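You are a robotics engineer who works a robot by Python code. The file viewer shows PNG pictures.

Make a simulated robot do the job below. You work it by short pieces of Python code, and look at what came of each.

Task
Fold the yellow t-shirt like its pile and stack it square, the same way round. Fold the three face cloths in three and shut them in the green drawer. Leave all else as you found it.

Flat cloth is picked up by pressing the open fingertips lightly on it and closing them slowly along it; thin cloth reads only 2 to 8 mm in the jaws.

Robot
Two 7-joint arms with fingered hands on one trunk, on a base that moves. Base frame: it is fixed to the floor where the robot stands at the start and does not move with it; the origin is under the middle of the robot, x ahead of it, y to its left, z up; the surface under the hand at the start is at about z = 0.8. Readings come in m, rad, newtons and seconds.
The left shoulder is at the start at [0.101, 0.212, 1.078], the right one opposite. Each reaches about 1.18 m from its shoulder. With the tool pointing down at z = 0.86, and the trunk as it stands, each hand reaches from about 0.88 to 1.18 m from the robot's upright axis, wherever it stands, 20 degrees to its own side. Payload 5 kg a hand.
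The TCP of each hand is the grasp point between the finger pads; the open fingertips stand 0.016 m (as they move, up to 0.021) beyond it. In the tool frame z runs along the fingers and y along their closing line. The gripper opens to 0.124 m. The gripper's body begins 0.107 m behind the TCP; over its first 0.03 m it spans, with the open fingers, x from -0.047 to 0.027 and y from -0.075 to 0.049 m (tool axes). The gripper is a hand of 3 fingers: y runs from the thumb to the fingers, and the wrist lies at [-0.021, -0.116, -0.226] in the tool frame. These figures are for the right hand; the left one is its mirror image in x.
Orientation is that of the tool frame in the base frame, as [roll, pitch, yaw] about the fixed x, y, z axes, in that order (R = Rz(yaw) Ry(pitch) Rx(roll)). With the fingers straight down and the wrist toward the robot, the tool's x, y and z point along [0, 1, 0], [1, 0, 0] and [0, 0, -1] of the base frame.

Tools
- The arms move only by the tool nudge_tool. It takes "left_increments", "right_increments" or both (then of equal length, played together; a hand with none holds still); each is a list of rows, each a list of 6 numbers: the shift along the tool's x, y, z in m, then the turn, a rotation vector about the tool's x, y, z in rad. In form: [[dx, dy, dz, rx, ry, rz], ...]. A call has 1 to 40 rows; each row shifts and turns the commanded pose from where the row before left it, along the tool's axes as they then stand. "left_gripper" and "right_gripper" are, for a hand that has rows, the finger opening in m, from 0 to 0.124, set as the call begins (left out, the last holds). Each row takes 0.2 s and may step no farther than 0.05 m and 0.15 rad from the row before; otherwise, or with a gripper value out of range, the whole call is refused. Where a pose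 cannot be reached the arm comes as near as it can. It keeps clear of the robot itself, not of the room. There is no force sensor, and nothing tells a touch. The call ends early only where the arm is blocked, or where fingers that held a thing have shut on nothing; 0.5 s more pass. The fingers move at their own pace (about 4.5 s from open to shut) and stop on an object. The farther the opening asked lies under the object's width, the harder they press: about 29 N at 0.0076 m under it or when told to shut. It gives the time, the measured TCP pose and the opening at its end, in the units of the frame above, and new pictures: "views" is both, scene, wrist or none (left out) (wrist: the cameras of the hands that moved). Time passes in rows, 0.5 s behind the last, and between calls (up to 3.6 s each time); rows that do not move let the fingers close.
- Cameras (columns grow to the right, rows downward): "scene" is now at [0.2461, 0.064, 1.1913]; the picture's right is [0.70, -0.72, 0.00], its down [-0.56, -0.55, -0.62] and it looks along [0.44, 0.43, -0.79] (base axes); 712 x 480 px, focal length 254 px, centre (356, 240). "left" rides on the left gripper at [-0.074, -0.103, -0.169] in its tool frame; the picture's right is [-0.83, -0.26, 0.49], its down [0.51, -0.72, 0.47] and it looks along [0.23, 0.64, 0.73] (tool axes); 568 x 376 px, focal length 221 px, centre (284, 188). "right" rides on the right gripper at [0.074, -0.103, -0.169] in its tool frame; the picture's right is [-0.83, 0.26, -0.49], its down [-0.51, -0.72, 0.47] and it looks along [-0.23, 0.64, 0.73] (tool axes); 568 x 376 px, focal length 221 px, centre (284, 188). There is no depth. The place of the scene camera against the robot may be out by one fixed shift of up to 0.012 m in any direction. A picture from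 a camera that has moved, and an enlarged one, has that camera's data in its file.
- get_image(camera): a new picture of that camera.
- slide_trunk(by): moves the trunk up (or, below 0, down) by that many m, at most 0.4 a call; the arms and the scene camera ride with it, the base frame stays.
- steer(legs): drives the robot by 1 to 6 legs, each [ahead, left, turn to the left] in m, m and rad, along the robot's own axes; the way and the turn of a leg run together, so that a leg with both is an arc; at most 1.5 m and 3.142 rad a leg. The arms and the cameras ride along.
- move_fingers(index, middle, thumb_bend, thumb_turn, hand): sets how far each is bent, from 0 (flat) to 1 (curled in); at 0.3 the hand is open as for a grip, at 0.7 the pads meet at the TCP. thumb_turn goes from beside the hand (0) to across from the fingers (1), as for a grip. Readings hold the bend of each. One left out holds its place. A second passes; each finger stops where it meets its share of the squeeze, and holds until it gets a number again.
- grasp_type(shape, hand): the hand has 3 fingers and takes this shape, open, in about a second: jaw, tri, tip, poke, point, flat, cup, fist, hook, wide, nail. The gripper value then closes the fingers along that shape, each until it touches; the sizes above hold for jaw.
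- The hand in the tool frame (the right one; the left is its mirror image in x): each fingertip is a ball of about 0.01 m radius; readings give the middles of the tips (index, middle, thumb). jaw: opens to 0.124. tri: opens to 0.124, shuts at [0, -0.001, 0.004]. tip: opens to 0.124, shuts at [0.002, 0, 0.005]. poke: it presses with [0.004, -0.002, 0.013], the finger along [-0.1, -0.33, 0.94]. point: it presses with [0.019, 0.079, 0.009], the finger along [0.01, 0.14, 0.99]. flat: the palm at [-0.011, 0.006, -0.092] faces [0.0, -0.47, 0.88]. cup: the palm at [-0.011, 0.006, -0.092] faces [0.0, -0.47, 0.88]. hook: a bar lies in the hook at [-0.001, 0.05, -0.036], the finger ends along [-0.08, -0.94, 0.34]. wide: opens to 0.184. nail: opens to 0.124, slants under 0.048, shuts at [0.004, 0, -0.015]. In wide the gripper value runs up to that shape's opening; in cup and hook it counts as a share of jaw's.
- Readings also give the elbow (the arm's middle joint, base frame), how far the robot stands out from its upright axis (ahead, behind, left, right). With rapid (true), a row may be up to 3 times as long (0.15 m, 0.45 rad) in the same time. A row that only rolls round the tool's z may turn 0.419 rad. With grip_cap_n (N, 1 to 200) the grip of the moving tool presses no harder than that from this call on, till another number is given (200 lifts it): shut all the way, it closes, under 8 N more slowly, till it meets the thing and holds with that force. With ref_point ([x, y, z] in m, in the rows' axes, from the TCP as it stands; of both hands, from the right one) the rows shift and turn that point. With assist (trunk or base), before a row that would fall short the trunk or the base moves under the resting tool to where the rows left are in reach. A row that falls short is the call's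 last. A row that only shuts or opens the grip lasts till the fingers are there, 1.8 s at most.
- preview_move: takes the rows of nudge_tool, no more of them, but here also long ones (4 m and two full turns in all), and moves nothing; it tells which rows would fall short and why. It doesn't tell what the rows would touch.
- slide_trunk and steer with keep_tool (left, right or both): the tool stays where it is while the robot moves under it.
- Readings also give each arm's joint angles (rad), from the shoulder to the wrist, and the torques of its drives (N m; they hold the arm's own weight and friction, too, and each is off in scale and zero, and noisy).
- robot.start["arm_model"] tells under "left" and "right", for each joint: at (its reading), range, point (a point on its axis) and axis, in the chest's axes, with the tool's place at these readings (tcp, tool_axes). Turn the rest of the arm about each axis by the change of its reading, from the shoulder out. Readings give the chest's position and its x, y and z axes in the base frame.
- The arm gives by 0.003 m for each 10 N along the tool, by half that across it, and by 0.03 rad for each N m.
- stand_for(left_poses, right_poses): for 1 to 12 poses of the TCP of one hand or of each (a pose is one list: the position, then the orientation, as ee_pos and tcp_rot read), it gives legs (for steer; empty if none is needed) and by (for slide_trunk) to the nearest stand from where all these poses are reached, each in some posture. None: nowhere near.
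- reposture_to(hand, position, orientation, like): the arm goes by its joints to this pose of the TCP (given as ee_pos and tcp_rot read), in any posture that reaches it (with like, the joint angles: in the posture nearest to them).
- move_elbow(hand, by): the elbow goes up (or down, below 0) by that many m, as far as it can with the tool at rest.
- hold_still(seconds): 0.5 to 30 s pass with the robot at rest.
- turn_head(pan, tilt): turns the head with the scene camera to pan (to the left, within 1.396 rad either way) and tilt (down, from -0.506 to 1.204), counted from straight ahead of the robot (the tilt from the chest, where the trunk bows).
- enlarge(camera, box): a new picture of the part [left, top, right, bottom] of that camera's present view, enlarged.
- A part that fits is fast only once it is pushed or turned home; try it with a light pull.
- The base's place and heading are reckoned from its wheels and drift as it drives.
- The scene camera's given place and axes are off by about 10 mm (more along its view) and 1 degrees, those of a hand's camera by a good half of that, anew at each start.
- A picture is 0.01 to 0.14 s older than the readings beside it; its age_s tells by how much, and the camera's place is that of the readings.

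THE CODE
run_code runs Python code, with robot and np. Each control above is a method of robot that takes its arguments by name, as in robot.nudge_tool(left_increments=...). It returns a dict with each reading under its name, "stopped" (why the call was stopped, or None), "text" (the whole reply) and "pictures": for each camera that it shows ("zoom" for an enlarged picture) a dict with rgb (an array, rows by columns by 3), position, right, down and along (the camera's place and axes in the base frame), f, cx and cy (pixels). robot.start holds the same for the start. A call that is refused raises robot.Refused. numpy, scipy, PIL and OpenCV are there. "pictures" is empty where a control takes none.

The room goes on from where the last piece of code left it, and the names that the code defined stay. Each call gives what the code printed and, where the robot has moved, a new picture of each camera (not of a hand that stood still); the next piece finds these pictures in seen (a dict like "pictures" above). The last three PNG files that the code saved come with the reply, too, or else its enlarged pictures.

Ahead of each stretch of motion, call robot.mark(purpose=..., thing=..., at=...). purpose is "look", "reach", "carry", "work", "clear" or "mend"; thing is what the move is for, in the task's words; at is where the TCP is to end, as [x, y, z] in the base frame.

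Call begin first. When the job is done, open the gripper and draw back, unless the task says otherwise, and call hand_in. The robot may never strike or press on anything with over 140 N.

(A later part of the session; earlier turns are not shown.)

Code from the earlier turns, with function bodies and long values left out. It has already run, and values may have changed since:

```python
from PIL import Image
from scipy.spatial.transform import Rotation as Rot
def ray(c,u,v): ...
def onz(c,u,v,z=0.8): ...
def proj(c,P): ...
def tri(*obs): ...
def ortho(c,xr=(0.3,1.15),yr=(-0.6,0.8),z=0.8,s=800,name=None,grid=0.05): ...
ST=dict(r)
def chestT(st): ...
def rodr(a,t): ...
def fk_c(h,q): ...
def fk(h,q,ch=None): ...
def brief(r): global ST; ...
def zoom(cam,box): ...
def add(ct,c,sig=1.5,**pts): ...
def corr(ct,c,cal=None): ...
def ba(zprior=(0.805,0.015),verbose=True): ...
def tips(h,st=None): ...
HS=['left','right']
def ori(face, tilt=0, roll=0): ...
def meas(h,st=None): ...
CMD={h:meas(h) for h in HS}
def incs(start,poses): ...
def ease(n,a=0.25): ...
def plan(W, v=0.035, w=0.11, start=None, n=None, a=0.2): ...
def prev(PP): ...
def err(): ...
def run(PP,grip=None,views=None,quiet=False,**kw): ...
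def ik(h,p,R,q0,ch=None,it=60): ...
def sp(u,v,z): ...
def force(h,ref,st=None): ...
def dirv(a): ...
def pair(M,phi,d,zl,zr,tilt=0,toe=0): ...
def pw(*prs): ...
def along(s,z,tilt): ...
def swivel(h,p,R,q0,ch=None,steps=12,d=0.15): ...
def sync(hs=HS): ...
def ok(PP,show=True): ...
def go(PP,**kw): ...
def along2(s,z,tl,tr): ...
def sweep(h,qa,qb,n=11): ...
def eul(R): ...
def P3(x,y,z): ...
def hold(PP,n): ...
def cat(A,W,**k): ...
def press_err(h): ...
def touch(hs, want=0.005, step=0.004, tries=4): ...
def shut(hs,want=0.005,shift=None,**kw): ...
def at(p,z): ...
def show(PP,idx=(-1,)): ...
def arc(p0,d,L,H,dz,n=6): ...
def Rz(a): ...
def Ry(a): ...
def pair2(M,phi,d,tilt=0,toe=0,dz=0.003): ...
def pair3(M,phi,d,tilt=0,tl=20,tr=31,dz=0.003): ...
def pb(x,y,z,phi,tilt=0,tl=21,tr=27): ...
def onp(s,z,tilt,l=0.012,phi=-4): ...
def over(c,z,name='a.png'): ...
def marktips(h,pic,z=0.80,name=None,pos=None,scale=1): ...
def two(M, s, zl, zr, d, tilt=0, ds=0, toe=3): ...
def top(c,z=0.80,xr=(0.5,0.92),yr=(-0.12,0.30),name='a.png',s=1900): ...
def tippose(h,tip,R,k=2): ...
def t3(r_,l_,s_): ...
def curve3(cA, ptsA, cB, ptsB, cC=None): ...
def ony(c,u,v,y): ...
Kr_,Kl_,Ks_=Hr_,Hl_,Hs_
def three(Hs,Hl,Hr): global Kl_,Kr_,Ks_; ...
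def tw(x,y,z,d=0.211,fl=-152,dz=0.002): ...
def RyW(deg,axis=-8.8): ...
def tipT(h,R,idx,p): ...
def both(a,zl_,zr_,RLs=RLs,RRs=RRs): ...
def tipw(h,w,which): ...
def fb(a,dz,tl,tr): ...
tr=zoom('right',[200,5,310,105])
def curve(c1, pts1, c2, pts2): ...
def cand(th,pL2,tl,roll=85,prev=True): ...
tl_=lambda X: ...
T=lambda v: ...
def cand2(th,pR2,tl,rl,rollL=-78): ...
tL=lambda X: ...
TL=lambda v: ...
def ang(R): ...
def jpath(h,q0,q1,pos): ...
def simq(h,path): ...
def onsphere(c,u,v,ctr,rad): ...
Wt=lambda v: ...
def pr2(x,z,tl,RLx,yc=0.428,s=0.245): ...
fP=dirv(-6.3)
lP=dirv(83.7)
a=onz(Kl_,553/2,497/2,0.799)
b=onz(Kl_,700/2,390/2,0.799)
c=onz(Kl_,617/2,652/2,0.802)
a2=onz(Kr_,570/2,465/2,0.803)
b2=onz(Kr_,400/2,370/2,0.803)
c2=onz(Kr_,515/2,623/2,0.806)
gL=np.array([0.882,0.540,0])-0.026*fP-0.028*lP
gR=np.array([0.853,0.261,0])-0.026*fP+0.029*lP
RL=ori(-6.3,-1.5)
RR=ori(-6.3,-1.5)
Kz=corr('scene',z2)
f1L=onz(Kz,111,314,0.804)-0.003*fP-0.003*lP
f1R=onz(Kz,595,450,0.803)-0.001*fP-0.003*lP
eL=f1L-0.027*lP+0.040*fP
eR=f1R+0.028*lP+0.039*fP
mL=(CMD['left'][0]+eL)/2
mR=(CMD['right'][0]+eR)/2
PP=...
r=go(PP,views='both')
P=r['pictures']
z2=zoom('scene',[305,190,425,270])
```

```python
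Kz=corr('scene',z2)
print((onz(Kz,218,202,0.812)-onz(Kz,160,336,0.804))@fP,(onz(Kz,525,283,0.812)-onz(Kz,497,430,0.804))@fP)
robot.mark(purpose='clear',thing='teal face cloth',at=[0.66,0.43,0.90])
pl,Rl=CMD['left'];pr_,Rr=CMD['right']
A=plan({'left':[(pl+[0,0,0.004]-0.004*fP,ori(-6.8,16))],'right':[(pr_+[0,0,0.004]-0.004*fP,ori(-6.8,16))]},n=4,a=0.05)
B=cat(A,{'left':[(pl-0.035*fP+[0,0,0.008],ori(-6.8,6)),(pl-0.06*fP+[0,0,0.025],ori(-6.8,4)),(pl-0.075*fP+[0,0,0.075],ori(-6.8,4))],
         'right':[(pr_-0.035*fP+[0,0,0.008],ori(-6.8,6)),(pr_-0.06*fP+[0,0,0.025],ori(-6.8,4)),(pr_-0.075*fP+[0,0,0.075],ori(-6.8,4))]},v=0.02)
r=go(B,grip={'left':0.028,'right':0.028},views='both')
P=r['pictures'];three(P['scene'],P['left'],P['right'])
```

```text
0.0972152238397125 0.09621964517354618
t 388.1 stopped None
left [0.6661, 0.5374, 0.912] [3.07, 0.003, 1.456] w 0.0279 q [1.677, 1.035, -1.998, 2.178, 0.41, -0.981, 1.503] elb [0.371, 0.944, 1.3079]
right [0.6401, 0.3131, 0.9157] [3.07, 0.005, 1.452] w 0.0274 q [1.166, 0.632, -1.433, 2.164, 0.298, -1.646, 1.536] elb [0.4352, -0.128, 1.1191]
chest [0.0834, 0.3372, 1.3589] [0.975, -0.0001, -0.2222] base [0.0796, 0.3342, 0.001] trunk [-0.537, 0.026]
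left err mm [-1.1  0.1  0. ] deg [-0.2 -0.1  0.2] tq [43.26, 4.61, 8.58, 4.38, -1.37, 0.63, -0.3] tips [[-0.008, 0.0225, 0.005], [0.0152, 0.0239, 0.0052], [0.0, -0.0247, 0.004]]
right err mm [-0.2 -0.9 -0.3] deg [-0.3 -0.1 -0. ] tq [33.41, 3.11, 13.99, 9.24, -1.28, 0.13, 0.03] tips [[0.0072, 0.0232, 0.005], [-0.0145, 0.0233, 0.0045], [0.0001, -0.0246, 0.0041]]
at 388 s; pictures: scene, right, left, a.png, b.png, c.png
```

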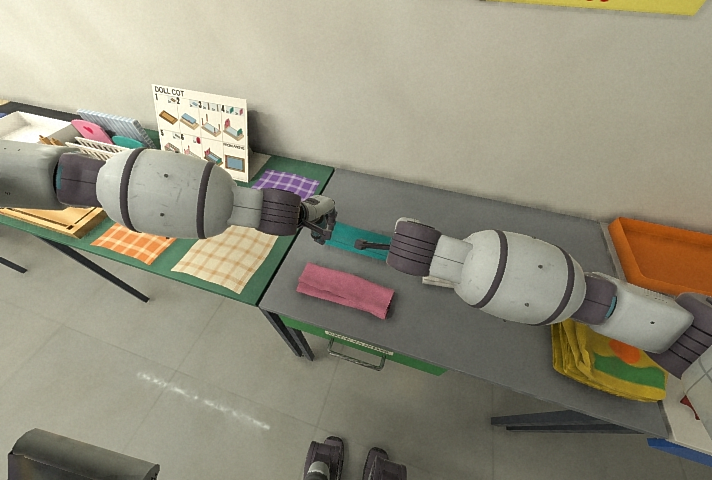

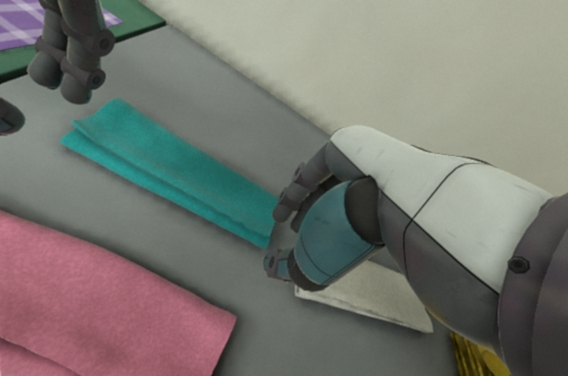

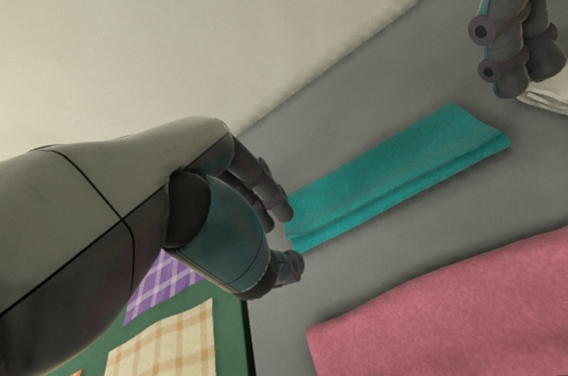

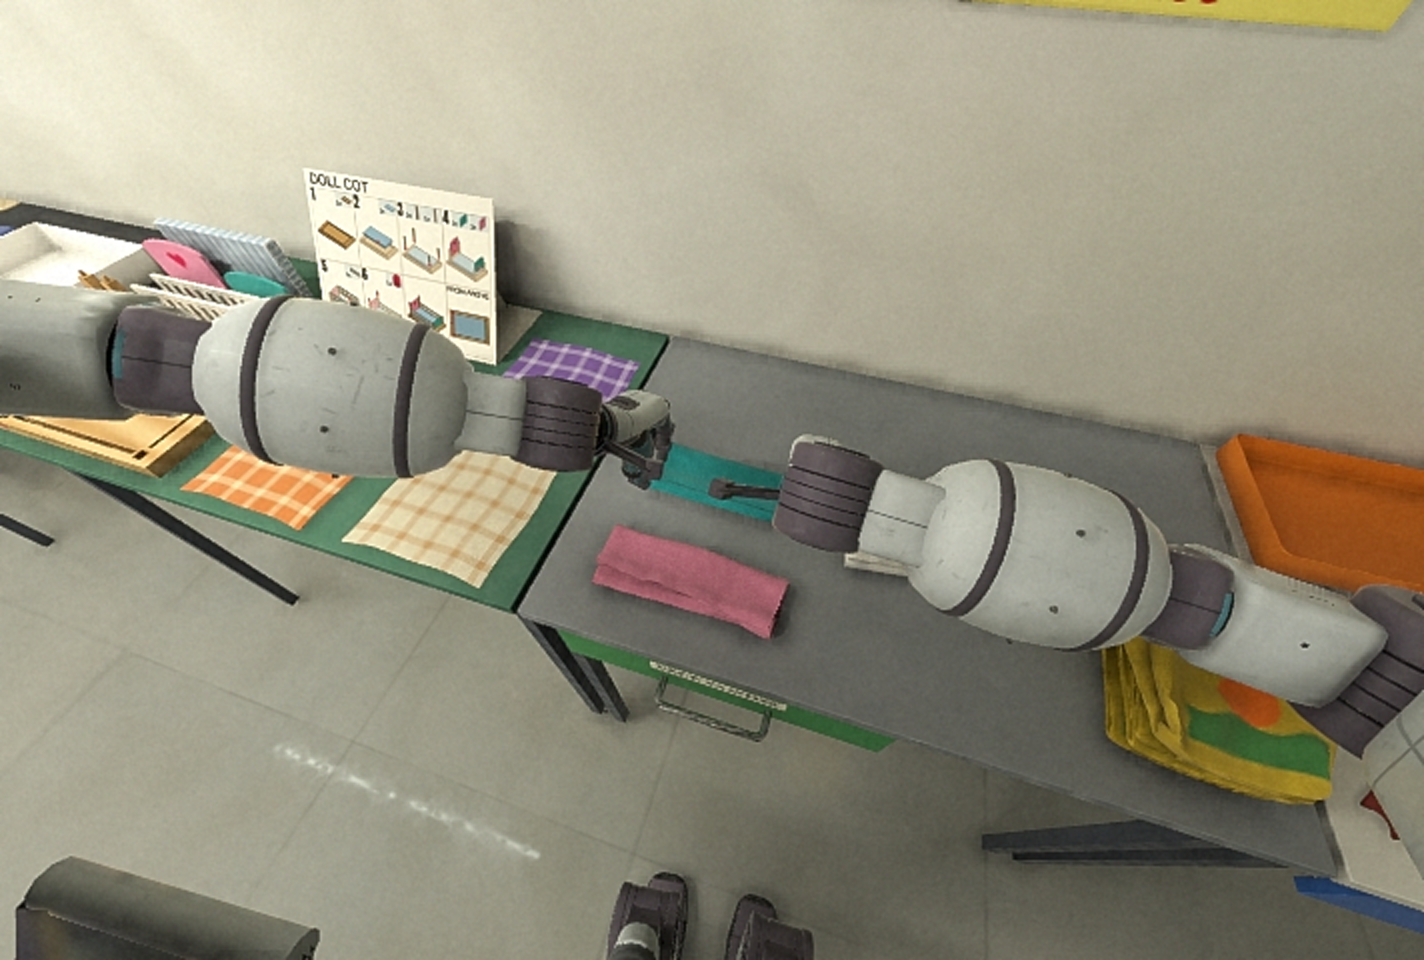

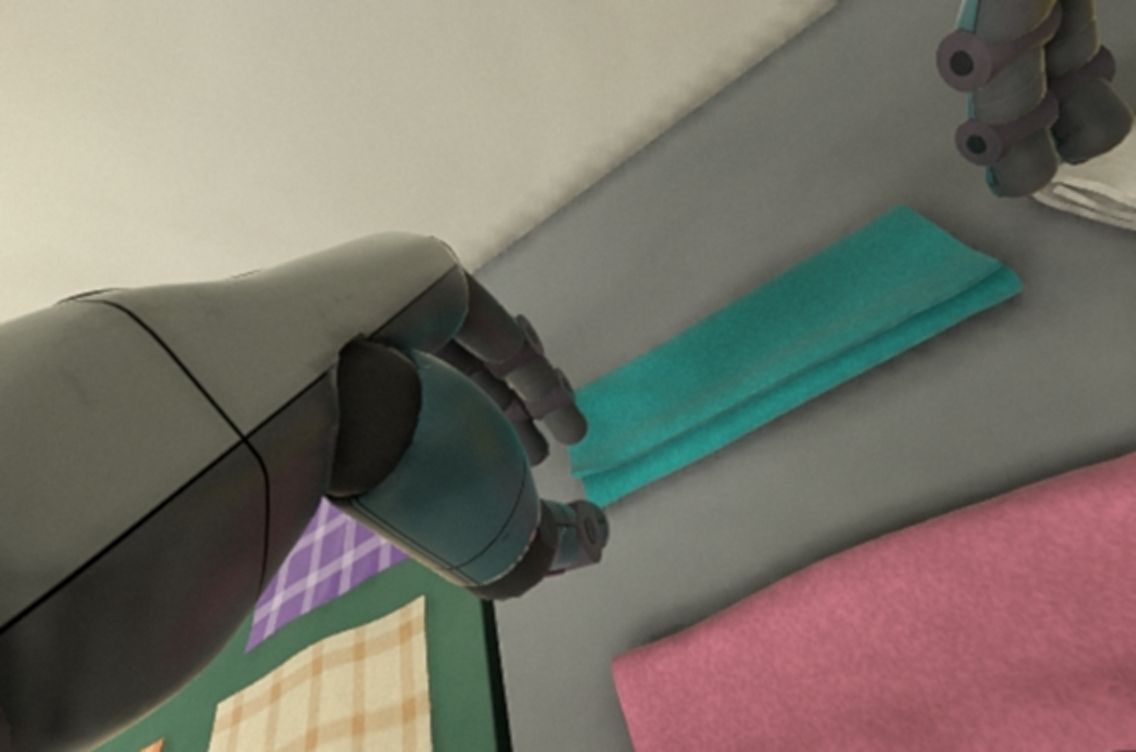

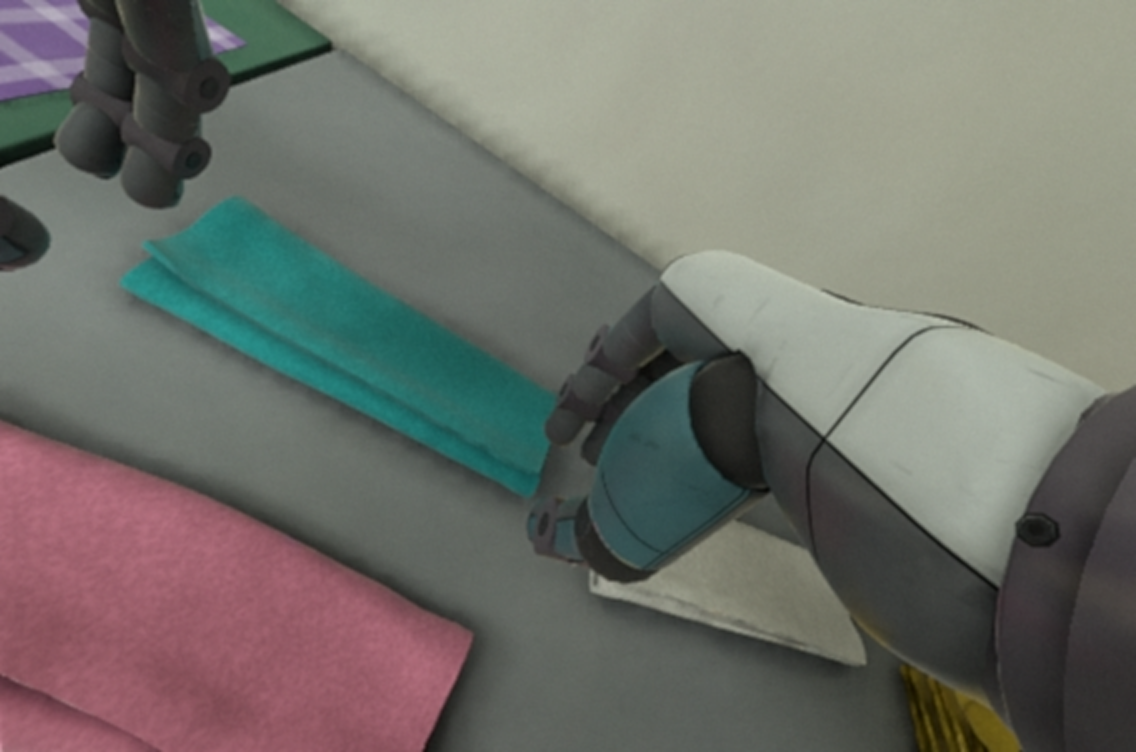

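```python
hz=zoom('scene',[265,295,465,395]);Image.fromarray(hz['rgb']).save('a.png')
Hz0=corr('scene',hz)
print({k:v for k,v in ST.items() if 'stand' in k or 'out' in k or 'head' in k})
print(list(ST.keys()))
```

```text
{'robot x, y, heading': [0.0796, 0.3342, 0.001], 'stands out': [0.66, 0.26, 0.69, 0.54], 'head pan, tilt': [0.201, 0.949], "left joints allow a turn about the tool's z of": [0.873, -1.745], "right joints allow a turn about the tool's z of": [0.524, -4.712], 'right hand out of reach, approached as far as the arm can': 'row 16 (row 16: joint 5 at its end (1 is at the shoulder); short by 0.005 m and 0.0 rad)'}
['stopped', 'text', 'time', 'left_ee_pos', 'left_tcp_rot', 'left_grip_width', 'left_shape', 'left_bend', 'left_fingertips', 'left_joint angles', 'left_joint torques', 'left_elbow', 'right_ee_pos', 'right_tcp_rot', 'right_grip_width', 'right_shape', 'right_bend', 'right_fingertips', 'right_joint angles', 'right_joint torques', 'right_elbow', 'trunk travel left (down, up)', 'robot x, y, heading', 'stands out', 'chest position', 'chest axes', 'head pan, tilt', 'pictures', "left joints allow a turn about the tool's z of", "right joints allow a turn about the tool's z of", 'right hand out of reach, approached as far as the arm can']
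at 388 s; pictures: a.png
```

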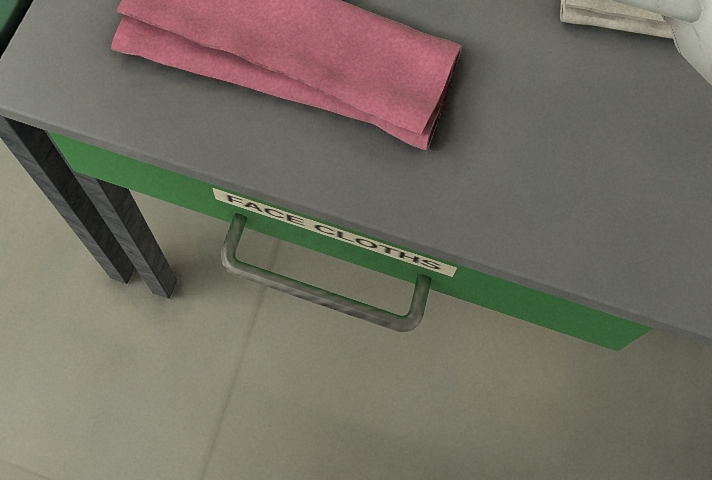

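```python
print(tr['f'],tr['cx'],tr['cy'],tr['along'],tr['position'])
Kold=corr('right',tr);Kold.update(f=221,cx=284,cy=188)
Rr_=ori(-12,0);print(Rr_@np.array([-0.23,0.64,0.73]))
for n,a,b in[('L base',(240,216),(305,618)),('L corner',(229,263),(283,685)),('R corner',(408,325),(499,727)),('R base',(423,278),(518,668))]:
    X,e=tri((Hz0,*a),(Kold,b[0]/2,b[1]/2));print(n,X.round(4),e)
for n,a in[('table edge L',(0,108)),('table edge M',(350,222)),('table edge R',(712,335))]: print(n,onz(Hz0,*a,0.795).round(3))
```

```text
829.8 393.0 688.1 [ 0.5747 -0.3601 -0.7349] [0.4165 0.4741 1.0739]
[ 0.57819478 -0.35803743 -0.73      ]
L base [0.435  0.4661 0.7124] [0.0012, 0.0012]
L corner [0.3986 0.4654 0.7075] [0.002, 0.002]
R corner [0.3831 0.316  0.7025] [0.0008, 0.0008]
R base [0.4193 0.3092 0.7077] [0.0013, 0.0013]
table edge L [0.455 0.666 0.795]
table edge M [0.425 0.374 0.795]
table edge R [0.401 0.112 0.795]
at 388 s; pictures: none, as the robot has not moved
```

```python
fD=dirv(-5.7);lD=dirv(84.3);D0=np.array([0.428,0.388,0.705])
def onfront(c,u,v,off=0):
    p,d=ray(c,u,v);return p+d*((D0+off*fD-p)@fD)/(d@fD)
for n,a in[('BL',(74,171)),('BR',(618,351)),('TR',(651,329)),('TL',(48,131))]:
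    X=onfront(Hz0,*a);print(n,X.round(3),round((X-D0)@lD,3))
for z in(0.05,0.15,0.3): print('feet',z,onz(Ks_,332,440,z).round(2),onz(Ks_,375,451,z).round(2))
def camL(p,e):
    R=Rot.from_euler('xyz',e).as_matrix()
    return dict(position=np.array(p)+R@[-0.074,-0.103,-0.169],right=R@[-0.83,-0.26,0.49],down=R@[0.51,-0.72,0.47],along=R@[0.23,0.64,0.73],f=221,cx=284,cy=188)
c1=camL([0.528,0.5564,0.8957],[np.pi,0,-1.0821]);c2=camL([0.6252,0.5474,0.8367],[2.788,0.253,-1.126]);c3=camL([0.6963,0.5453,0.897],[2.976,0.122,-1.092]);c4=camL([0.5865,0.5649,0.9031],[-2.704,-0.003,-1.658])
print('knee',tri((c1,215,48),(c2,261,86),(c3,255,55)),tri((c1,262,18),(c2,307,65),(c3,296,27)))
print('shin top',tri((c1,243,97),(c2,275,126),(c3,276,100),(c4,90,115)),tri((c1,296,72),(c2,321,116),(c3,324,82),(c4,132,62)))
print('shin end',tri((c1,271,147),(c3,289,143)),tri((c1,322,134),(c3,334,133),(c4,205,108)))
```

```text
BL [0.452 0.63  0.674] 0.243
BR [0.404 0.145 0.672] -0.244
TR [0.404 0.145 0.764] -0.244
TL [0.452 0.63  0.773] 0.243
feet 0.05 [0.18 0.45 0.05] [0.18 0.26 0.05]
feet 0.15 [0.18 0.44 0.15] [0.18 0.26 0.15]
feet 0.3 [0.19 0.43 0.3 ] [0.19 0.27 0.3 ]
knee (array([-0.0155071 ,  0.23428668,  0.89391243]), [0.0033, 0.0042, 0.0067]) (array([0.06374468, 0.43516345, 0.92111304]), [0.0056, 0.0105, 0.0152])
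shin top (array([0.06383647, 0.26490304, 0.76623706]), [0.0044, 0.0117, 0.0101, 0.0152]) (array([0.02017025, 0.42832102, 0.75183284]), [0.0022, 0.0046, 0.0147, 0.0175])
shin end (array([0.12336173, 0.26673115, 0.60156189]), [0.001, 0.001]) (array([0.12101025, 0.45207463, 0.60198621]), [0.0008, 0.0047, 0.0048])
at 388 s; pictures: none, as the robot has not moved
```

```python
cp,cR=chestT(ST)
def tryik(h,p,R,q0,b,dz=0):
    ch=(cp+np.array([-b+0.28*dz,0,-dz]),Rot.from_euler('y',dz*0.8).as_matrix()@cR)
    q,e,pts=ik(h,np.array(p),R,np.array(q0),ch,200);return q.round(2),round(e,4),pts[3].round(2)
qL=[1.4,0.8,-1.6,1.2,2.3,-1.0,-1.45];qR=[1.3,0.5,-1.0,1.3,1.9,-1.2,-0.9]
for b,dz in[(0.18,0),(0.2,0),(0.2,0.1),(0.22,0.15)]:
    print('b',b,'dz',dz)
    for roll in(0,10):
        print(' teal L',roll,tryik('left',(0.755,0.535,0.825),ori(-96,8,roll),qL,b,dz),' R',tryik('right',(0.725,0.30,0.825),ori(84,8,-roll),qR,b,dz))
    print(' white L',tryik('left',(0.68,0.215,0.825),ori(-96,8),qL,b,dz),' R',tryik('right',(0.66,-0.03,0.825),ori(84,8),qR,b,dz))
    print(' place L',tryik('left',(0.18,0.53,0.71),ori(-96,8),qL,b,dz),' R',tryik('right',(0.155,0.29,0.71),ori(84,8),qR,b,dz))
    print(' handle',tryik('left',(0.39,0.39,0.70),ori(-185.7,-38),[1.35,0.95,-1.68,2.05,1.02,-1.23,-2.11],b,dz),tryik('left',(0.08,0.42,0.70),ori(-185.7,-38),[1.35,0.95,-1.68,2.05,1.02,-1.23,-2.11],b,dz))
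```

```text
b 0.18 dz 0
 teal L 0 (array([ 1.44,  0.16, -1.55,  0.05,  2.37, -1.47, -1.97]), np.float64(0.0163), array([0.36, 0.66, 1.19]))  R (array([ 1.23,  0.32, -1.08,  0.83,  1.75, -1.09, -1.3 ]), np.float64(0.0001), array([0.32, 0.  , 1.12]))
 teal L 10 (array([ 1.41,  0.42, -1.5 ,  0.58,  2.31, -1.17, -1.92]), np.float64(0.0), array([0.34, 0.71, 1.19]))  R (array([ 1.17,  0.4 , -1.08,  1.03,  1.65, -0.94, -1.29]), np.float64(0.0001), array([ 0.3 , -0.03,  1.11]))
 white L (array([ 1.43,  0.16, -1.62,  0.79,  2.21, -0.94, -1.41]), np.float64(0.0), array([0.37, 0.59, 1.18]))  R (array([ 1.13,  0.71, -0.95,  0.87,  1.91, -1.32, -1.61]), np.float64(0.0001), array([ 0.24, -0.17,  1.14]))
 place L (array([ 1.1 ,  1.18, -1.91,  2.05,  1.8 , -0.36, -1.37]), np.float64(0.0001), array([0.08, 0.98, 1.21]))  R (array([ 0.5 ,  0.96, -1.31,  2.16,  0.8 , -0.54, -0.41]), np.float64(0.0001), array([ 0.01, -0.25,  1.07]))
 handle (array([ 1.17,  0.58, -1.75,  1.86,  0.87, -1.26, -1.79]), np.float64(0.0), array([0.26, 0.78, 1.1 ])) (array([ 0.85,  0.68, -1.96,  2.3 ,  0.34, -1.47, -1.39]), np.float64(0.0), array([0.14, 0.83, 1.03]))
b 0.2 dz 0
 teal L 0 (array([ 1.44,  0.16, -1.55,  0.05,  2.37, -1.47, -1.97]), np.float64(0.0344), array([0.34, 0.66, 1.19]))  R (array([ 1.26,  0.26, -1.07,  0.7 ,  1.76, -1.12, -1.37]), np.float64(0.0), array([0.32, 0.03, 1.13]))
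 teal L 10 (array([ 1.42,  0.28, -1.48,  0.29,  2.33, -1.28, -2.02]), np.float64(0.0), array([0.34, 0.65, 1.19]))  R (array([ 1.2 ,  0.36, -1.07,  0.93,  1.68, -0.96, -1.34]), np.float64(0.0002), array([ 0.29, -0.01,  1.11]))
 white L (array([ 1.43,  0.09, -1.6 ,  0.64,  2.24, -1.  , -1.48]), np.float64(0.0), array([0.35, 0.56, 1.18]))  R (array([ 1.18,  0.66, -0.95,  0.75,  1.9 , -1.35, -1.65]), np.float64(0.0), array([ 0.24, -0.14,  1.14]))
 place L (array([ 1.11,  1.16, -1.89,  2.02,  1.84, -0.39, -1.4 ]), np.float64(0.0), array([0.07, 0.97, 1.21]))  R (array([ 0.53,  0.95, -1.3 ,  2.13,  0.87, -0.55, -0.45]), np.float64(0.0), array([ 0.  , -0.24,  1.07]))
 handle (array([ 1.18,  0.57, -1.74,  1.82,  0.9 , -1.25, -1.83]), np.float64(0.0), array([0.25, 0.78, 1.11])) (array([ 0.88,  0.69, -1.95,  2.28,  0.37, -1.45, -1.41]), np.float64(0.0), array([0.13, 0.83, 1.04]))
b 0.2 dz 0.1
 teal L 0 (array([ 1.61,  0.44, -1.52,  0.62,  2.29, -1.35, -1.68]), np.float64(0.0), array([0.36, 0.72, 1.14]))  R (array([ 1.37,  0.42, -1.06,  1.06,  1.72, -1.15, -1.1 ]), np.float64(0.0), array([ 0.33, -0.04,  1.05]))
 teal L 10 (array([ 1.58,  0.57, -1.49,  0.87,  2.25, -1.15, -1.71]), np.float64(0.0001), array([0.33, 0.78, 1.13]))  R (array([ 1.33,  0.48, -1.07,  1.22,  1.62, -1.01, -1.1 ]), np.float64(0.0), array([ 0.31, -0.07,  1.04]))
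 white L (array([ 1.62,  0.26, -1.62,  1.02,  2.17, -0.94, -1.22]), np.float64(0.0), array([0.39, 0.64, 1.13]))  R (array([ 1.25,  0.82, -0.91,  1.08,  1.91, -1.37, -1.43]), np.float64(0.0), array([ 0.23, -0.2 ,  1.07]))
 place L (array([ 1.29,  1.32, -1.89,  2.26,  1.66, -0.47, -1.16]), np.float64(0.0), array([0.05, 1.  , 1.16]))  R (array([ 0.63,  1.05, -1.26,  2.39,  0.78, -0.68, -0.26]), np.float64(0.0), array([ 0.03, -0.27,  1.  ]))
 handle (array([ 1.32,  0.63, -1.67,  2.05,  0.96, -1.41, -1.75]), np.float64(0.0), array([0.28, 0.8 , 1.04])) (array([ 0.98,  0.69, -1.92,  2.49,  0.41, -1.67, -1.33]), np.float64(0.0151), array([0.16, 0.83, 0.94]))
b 0.22 dz 0.15
 teal L 0 (array([ 1.7 ,  0.46, -1.52,  0.66,  2.28, -1.38, -1.62]), np.float64(0.0), array([0.36, 0.73, 1.11]))  R (array([ 1.46,  0.43, -1.05,  1.09,  1.72, -1.19, -1.04]), np.float64(0.0), array([ 0.33, -0.04,  1.02]))
 teal L 10 (array([ 1.68,  0.59, -1.49,  0.91,  2.25, -1.18, -1.66]), np.float64(0.0002), array([0.33, 0.79, 1.11]))  R (array([ 1.42,  0.49, -1.05,  1.24,  1.62, -1.06, -1.05]), np.float64(0.0), array([ 0.32, -0.07,  1.01]))
 white L (array([ 1.72,  0.27, -1.6 ,  1.05,  2.17, -0.98, -1.17]), np.float64(0.0), array([0.39, 0.64, 1.11]))  R (array([ 1.34,  0.83, -0.9 ,  1.11,  1.9 , -1.41, -1.37]), np.float64(0.0), array([ 0.22, -0.21,  1.04]))
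 place L (array([ 1.39,  1.38, -1.84,  2.34,  1.68, -0.54, -1.1 ]), np.float64(0.0), array([0.03, 1.01, 1.13]))  R (array([ 0.74,  1.07, -1.24,  2.47,  0.82, -0.74, -0.2 ]), np.float64(0.0), array([ 0.03, -0.28,  0.97]))
 handle (array([ 1.41,  0.65, -1.62,  2.11,  1.03, -1.48, -1.74]), np.float64(0.0), array([0.28, 0.81, 1.01])) (array([ 1.06,  0.68, -1.87,  2.49,  0.5 , -1.76, -1.3 ]), np.float64(0.069), array([0.18, 0.82, 0.9 ]))
at 388 s; pictures: none, as the robot has not moved
```

```python
sync()
Rh=ori(-185.7,-40);bar=np.array([0.3905,0.390,0.705]);sh=np.array([0.2,0,0])
pl=CMD['left'][0]-sh
W={'left':[(np.array([0.42,0.53,0.925])+sh,ori(-50,0)),(np.array([0.37,0.48,0.89])+sh,ori(-110,-5)),(np.array([0.33,0.42,0.83])+sh,ori(-165,-28)),(bar-0.075*Rh[:,2]+sh,Rh),(bar+sh,Rh),(bar-0.32*fD+sh,Rh)]}
PP=plan(W,v=0.04,w=0.14);print(len(PP['left']));show(PP,(5,10,15,20,25,30,-1));ok(PP)
```

```text
43
left 5 [ 1.77  1.09 -2.07  2.18  0.53 -0.76  1.2 ] 0.0 elb [0.35 0.96 1.33] wr [0.54 0.6  1.14]
left 10 [ 2.13  0.97 -2.49  2.11  1.17 -0.3   0.28] 0.0 elb [0.38 0.93 1.42] wr [0.57 0.63 1.15]
left 15 [ 1.98  0.88 -2.33  2.01  1.99 -0.54 -1.  ] 0.0 elb [0.43 0.9  1.39] wr [0.61 0.59 1.13]
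left 20 [ 1.95  0.66 -2.34  2.03  1.82 -0.7  -1.27] 0.0 elb [0.49 0.82 1.39] wr [0.59 0.49 1.12]
left 25 [ 1.94  0.36 -2.45  2.08  1.37 -0.75 -1.26] 0.0 elb [0.56 0.7  1.39] wr [0.52 0.39 1.07]
left 30 [ 1.76  0.22 -2.54  1.85  1.06 -0.68 -1.32] 0.0 elb [0.57 0.63 1.31] wr [0.53 0.37 0.95]
left 42 [ 1.37  0.31 -2.55  2.3   0.41 -1.25 -0.79] 0.0002 elb [0.51 0.68 1.14] wr [0.21 0.41 0.95]
['left hand would fall short: row 22, 23, 24, 25, 26, 27, 28, 29, 30, 31, 32, 33, 34, 35, 36, 37, 38, 39, 40 (row 22: the arm would meet the other arm; short by 0.015 m and 0.157 rad; another posture of the arm reaches the last pose; with assist the robot looks for a place from which the rows are in reach)']
at 388 s; pictures: scene
```

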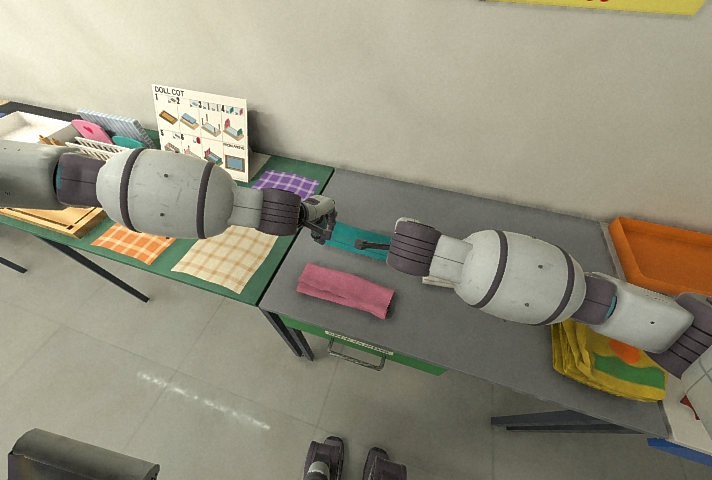

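```python
def approachW(sh):
    return {'left':[(np.array([0.43,0.53,0.92])+sh,ori(-50,-16)),(np.array([0.385,0.48,0.895])+sh,ori(-110,-26)),(np.array([0.345,0.42,0.84])+sh,ori(-165,-35)),(bar-0.075*Rh[:,2]+sh,Rh)],
            'right':[(np.array([0.47,0.22,0.935])+sh,ori(12,2)),(np.array([0.53,0.10,0.95])+sh,ori(40,2)),(np.array([0.59,0.02,0.95])+sh,ori(68,4)),(np.array([0.62,-0.01,0.94])+sh,ori(82,6))]}
A=plan(approachW(sh),v=0.04,w=0.14,a=0.12);print(len(A['left']))
B=cat(A,{'left':[(bar+sh,Rh),(bar-0.32*fD+sh,Rh)],'right':[A['right'][-1]]*2},v=0.04)
show(B,(5,10,15,20,25,30,-1));ok(B)
```

```text
27
left 5 [ 1.94  0.97 -2.2   2.09  1.02 -0.71  0.7 ] 0.0 elb [0.4  0.93 1.37] wr [0.59 0.59 1.16]
left 10 [ 2.02  0.81 -2.31  2.03  1.48 -0.7  -0.14] 0.0 elb [0.45 0.88 1.41] wr [0.62 0.55 1.17]
left 15 [ 1.99  0.64 -2.31  2.03  1.57 -0.8  -0.69] 0.0 elb [0.5  0.81 1.41] wr [0.6  0.47 1.15]
left 20 [ 1.96  0.46 -2.38  2.11  1.36 -0.83 -1.02] 0.0 elb [0.54 0.74 1.4 ] wr [0.54 0.41 1.11]
left 25 [ 1.83  0.3  -2.48  2.05  1.01 -0.8  -1.23] 0.0 elb [0.57 0.67 1.34] wr [0.49 0.38 1.02]
left 30 [ 1.75  0.25 -2.51  1.86  1.06 -0.71 -1.34] 0.0 elb [0.57 0.65 1.3 ] wr [0.53 0.37 0.96]
left 44 [ 1.37  0.31 -2.55  2.3   0.41 -1.25 -0.79] 0.0002 elb [0.51 0.68 1.14] wr [0.21 0.41 0.95]
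right 5 [ 1.22  0.84 -1.41  2.19  0.44 -1.33  1.29] 0.0 elb [ 0.4  -0.21  1.17] wr [0.54 0.21 1.15]
right 10 [ 1.31  1.04 -1.43  2.1   0.72 -0.94  0.84] 0.0 elb [ 0.35 -0.27  1.23] wr [0.59 0.1  1.16]
right 15 [ 1.42  1.12 -1.5   1.89  1.26 -0.69  0.1 ] 0.0 elb [ 0.33 -0.29  1.27] wr [ 0.66 -0.01  1.17]
right 20 [ 1.41  1.08 -1.44  1.61  1.86 -0.8  -0.77] 0.0 elb [ 0.34 -0.28  1.26] wr [ 0.73 -0.09  1.17]
right 25 [ 1.39  0.93 -1.34  1.23  2.12 -1.14 -1.36] 0.0 elb [ 0.39 -0.24  1.24] wr [ 0.82 -0.15  1.15]
right 30 [ 1.39  0.93 -1.34  1.22  2.13 -1.16 -1.38] 0.0001 elb [ 0.4  -0.24  1.24] wr [ 0.82 -0.15  1.15]
right 44 [ 1.39  0.93 -1.34  1.22  2.13 -1.16 -1.38] 0.0001 elb [ 0.4  -0.24  1.24] wr [ 0.82 -0.15  1.15]
['every row is in reach']
at 388 s; pictures: scene
```

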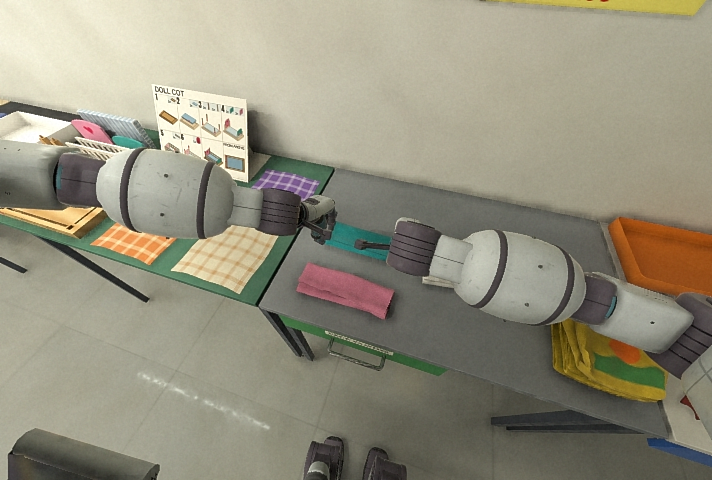

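```python
robot.mark(purpose='reach',thing='green drawer',at=[0.39,0.39,0.705])
r=robot.steer(legs=[[-0.2,0,0]]);brief(r);sync()
hz1=zoom('scene',[265,235,465,345]);Image.fromarray(hz1['rgb']).save('a.png')
```

```text
t 390.3 stopped None
left [0.4725, 0.5368, 0.9121] [3.07, 0.004, 1.452] w 0.0279 q [1.679, 1.037, -1.997, 2.178, 0.414, -0.981, 1.501] elb [0.1772, 0.9439, 1.308]
right [0.4452, 0.3118, 0.9152] [3.07, 0.005, 1.45] w 0.0274 q [1.164, 0.632, -1.433, 2.164, 0.298, -1.646, 1.538] elb [0.2378, -0.1292, 1.1189]
chest [-0.1109, 0.3374, 1.3592] [0.9748, -0.0023, -0.2229] base [-0.1181, 0.338, -0.009] trunk [-0.537, 0.026]
at 390 s; pictures: scene, right, left, a.png
```

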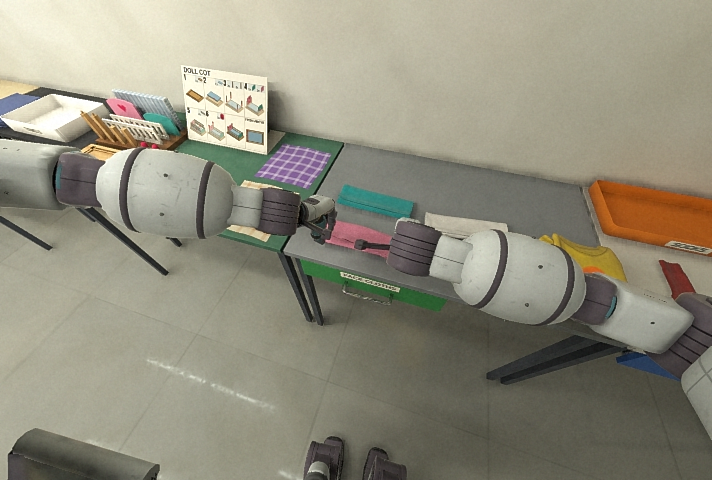

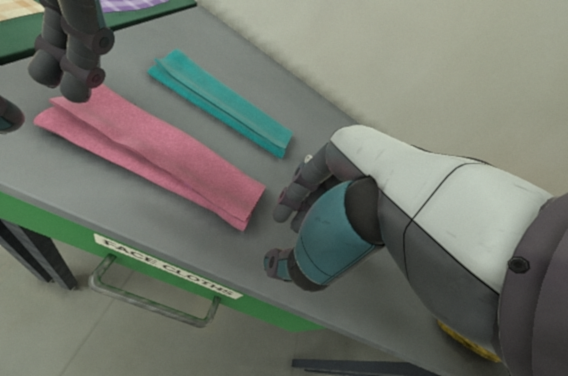

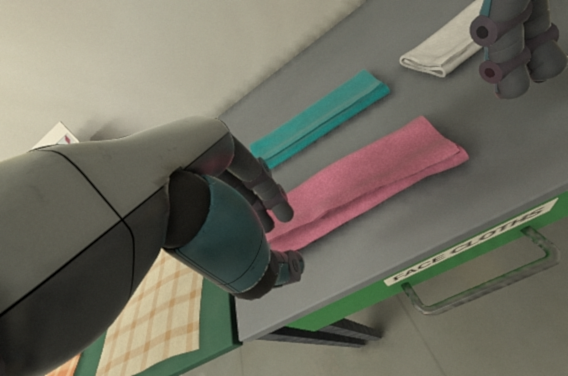

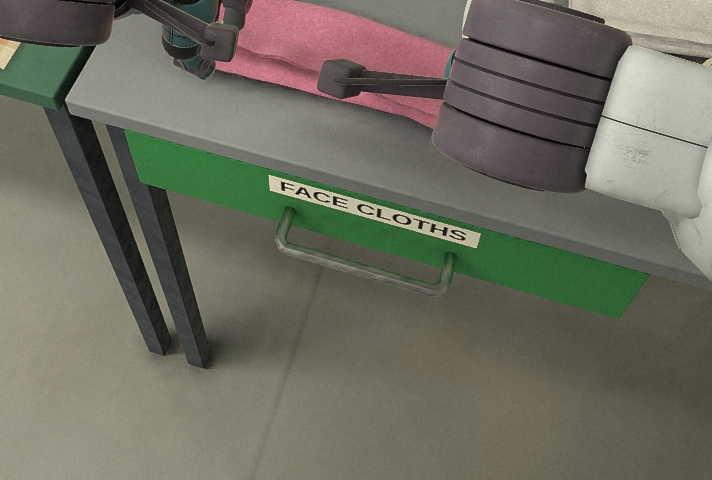

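```python
hl=zoom('left',[380,190,568,330]);Image.fromarray(hl['rgb']).save('b.png')
hr=zoom('right',[70,220,260,350]);Image.fromarray(hr['rgb']).save('c.png')
```

```text
at 390 s; pictures: b.png, c.png
```

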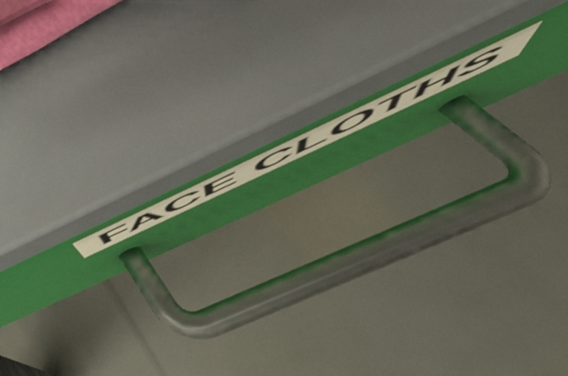

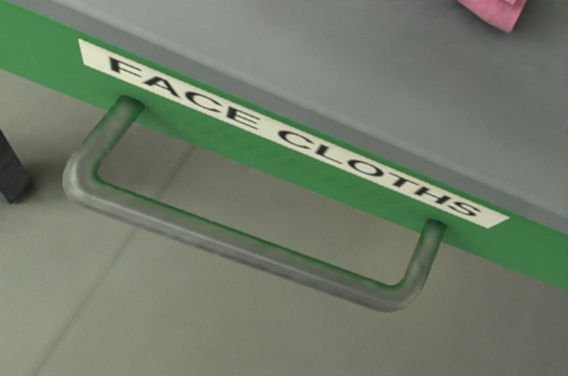

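```python
Hs_=corr('scene',hz1);Hl_=corr('left',hl);Hr_=corr('right',hr)
pts_={'label TL':((269,175),(72,245),(78,38)),'label BL':((271,192),(83,258),(83,64)),'label TR':((481,233),(543,20),(510,217)),'label BR':((477,248),(516,57),(489,229)),
 'L base':((290,210),(130,255),(130,103)),'R base':((451,256),(454,107),(436,226)),'L bend':((278,246),(186,331),(70,188)),'R bend':((441,291),(543,183),(404,304))}
for n,(a,b,c) in pts_.items():
    X,e=tri((Hs_,*a),(Hl_,*b),(Hr_,*c));X2,e2=tri((Hs_,*a),(Hl_,*b));X3,_=tri((Hl_,*b),(Hr_,*c));print(n,X.round(4),e,'S+L',X2.round(4),'L+R',X3.round(4))
print('bar dia',np.linalg.norm(onz(Hl_,355,240,0.705)-onz(Hl_,367,268,0.705)))
print('inner edge of bar',onz(Hl_,355,240,0.705),'front at same height',(onz(Hl_,130,255,0.705)+onz(Hl_,454,107,0.705))/2)
```

```text
label TL [0.4487 0.4897 0.7417] [0.0009, 0.0009, 0.0015] S+L [0.4494 0.4901 0.7419] L+R [0.4499 0.49   0.7369]
label BL [0.4493 0.4898 0.7077] [0.0005, 0.0016, 0.002] S+L [0.4515 0.4903 0.7049] L+R [0.4503 0.4901 0.7034]
label TR [0.4261 0.285  0.7505] [0.0029, 0.0036, 0.0042] S+L [0.428  0.2863 0.7483] L+R [0.432  0.2727 0.728 ]
label BR [0.4263 0.2842 0.7178] [0.0027, 0.004, 0.0053] S+L [0.4289 0.2856 0.7145] L+R [0.4335 0.2682 0.6846]
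L base [0.4444 0.4688 0.6864] [0.0018, 0.0017, 0.0029] S+L [0.4456 0.4698 0.6865] L+R [0.4471 0.4688 0.6741]
R base [0.4268 0.3053 0.6903] [0.0028, 0.0038, 0.005] S+L [0.4293 0.3067 0.6873] L+R [0.4331 0.2929 0.6594]
L bend [0.4038 0.4703 0.688 ] [0.0028, 0.0029, 0.0037] S+L [0.4058 0.4715 0.6864] L+R [0.4053 0.4697 0.6762]
R bend [0.3881 0.3107 0.6924] [0.0024, 0.0037, 0.0054] S+L [0.3905 0.3122 0.689 ] L+R [0.3914 0.297  0.6561]
bar dia 0.011507376834177211
inner edge of bar [0.40356407 0.38710424 0.705     ] front at same height [0.43488468 0.39146911 0.705     ]
at 390 s; pictures: none, as the robot has not moved
```

```python
for n,a0 in[('label TL',(212,188)),('label BL',(215,198)),('label TR',(457,267)),('label BR',(454,277)),('L base',(240,216)),('R base',(423,278)),('L bend',(225,263)),('R bend',(410,328))]:
    X,e=tri((Hz0,*a0),(Hs_,*pts_[n][0]));print(n,X.round(4),e)
# pink strip's corner as a check of the cameras
print(tri((Hz0,430,150),(corr('right',seen['right']),245,230)), onz(Hz0,430,150,0.803), onz(corr('right',seen['right']),245,230,0.803), onz(corr('left',seen['left']),469,158,0.803))
```

```text
label TL [0.4374 0.4869 0.7634] [0.0003, 0.0003]
label BL [0.4408 0.4883 0.7249] [0.0011, 0.0011]
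label TR [0.4178 0.2888 0.7634] [0.0, 0.0]
label BR [0.4176 0.2879 0.7337] [0.0003, 0.0003]
L base [0.4367 0.4683 0.7029] [0.0001, 0.0001]
R base [0.4187 0.3093 0.7053] [0.0004, 0.0004]
L bend [0.3984 0.4713 0.7003] [0.0, 0.0]
R bend [0.3784 0.3148 0.7144] [0.0004, 0.0004]
(array([0.48245455, 0.32442124, 0.82231393]), [0.0015, 0.0015]) [0.48829364 0.32268683 0.803     ] [0.49432914 0.31951969 0.803     ] [0.49600406 0.32762904 0.803     ]
at 390 s; pictures: none, as the robot has not moved
```

```python
bar=np.array([0.397,0.391,0.688]);Rh=ori(-186,-40)
W={'left':[((0.44,0.53,0.92),ori(-50,-16)),((0.39,0.48,0.89),ori(-110,-26)),((0.35,0.42,0.825),ori(-165,-35)),(bar-0.06*Rh[:,2],Rh)],
   'right':[((0.475,0.22,0.935),ori(12,2)),((0.53,0.10,0.95),ori(40,2)),((0.59,0.02,0.95),ori(68,4)),((0.62,-0.01,0.94),ori(82,6))]}
A=plan(W,v=0.04,w=0.14,a=0.12)
r=go(A,grip={'left':0.026,'right':0.05},views='both')
P=r['pictures'];three(P['scene'],P['left'],P['right'])
```

```text
t 396.4 stopped None
left [0.3591, 0.3954, 0.7349] [-2.444, 0.003, -1.675] w 0.026 q [1.553, 0.485, -2.197, 1.976, 0.946, -1.026, -1.487] elb [0.3279, 0.7459, 1.229]
right [0.6195, -0.0095, 0.9393] [3.035, -0.002, 3.0] w 0.0484 q [1.363, 0.932, -1.307, 1.234, 2.107, -1.162, -1.368] elb [0.195, -0.2379, 1.232]
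chest [-0.1118, 0.3374, 1.359] [0.9749, -0.0023, -0.2226] base [-0.1181, 0.338, -0.009] trunk [-0.537, 0.026]
left err mm [0.5 0.4 0.9] deg [0.2 0.  0. ] tq [49.24, 2.09, 6.37, 6.39, 0.24, 0.18, -0.41] tips [[-0.0085, 0.0226, 0.0047], [0.015, 0.0234, 0.0048], [0.0004, -0.0239, 0.0042]]
right err mm [-0.5  0.5 -0.7] deg [ 0.1  0.1 -0.1] tq [42.01, 9.59, 16.93, 4.25, 1.28, 0.31, 0.08] tips [[0.0077, 0.0351, 0.0053], [-0.0156, 0.0343, 0.005], [0.0007, -0.0352, 0.0034]]
at 396 s; pictures: scene, right, left, a.png, b.png, c.png
```

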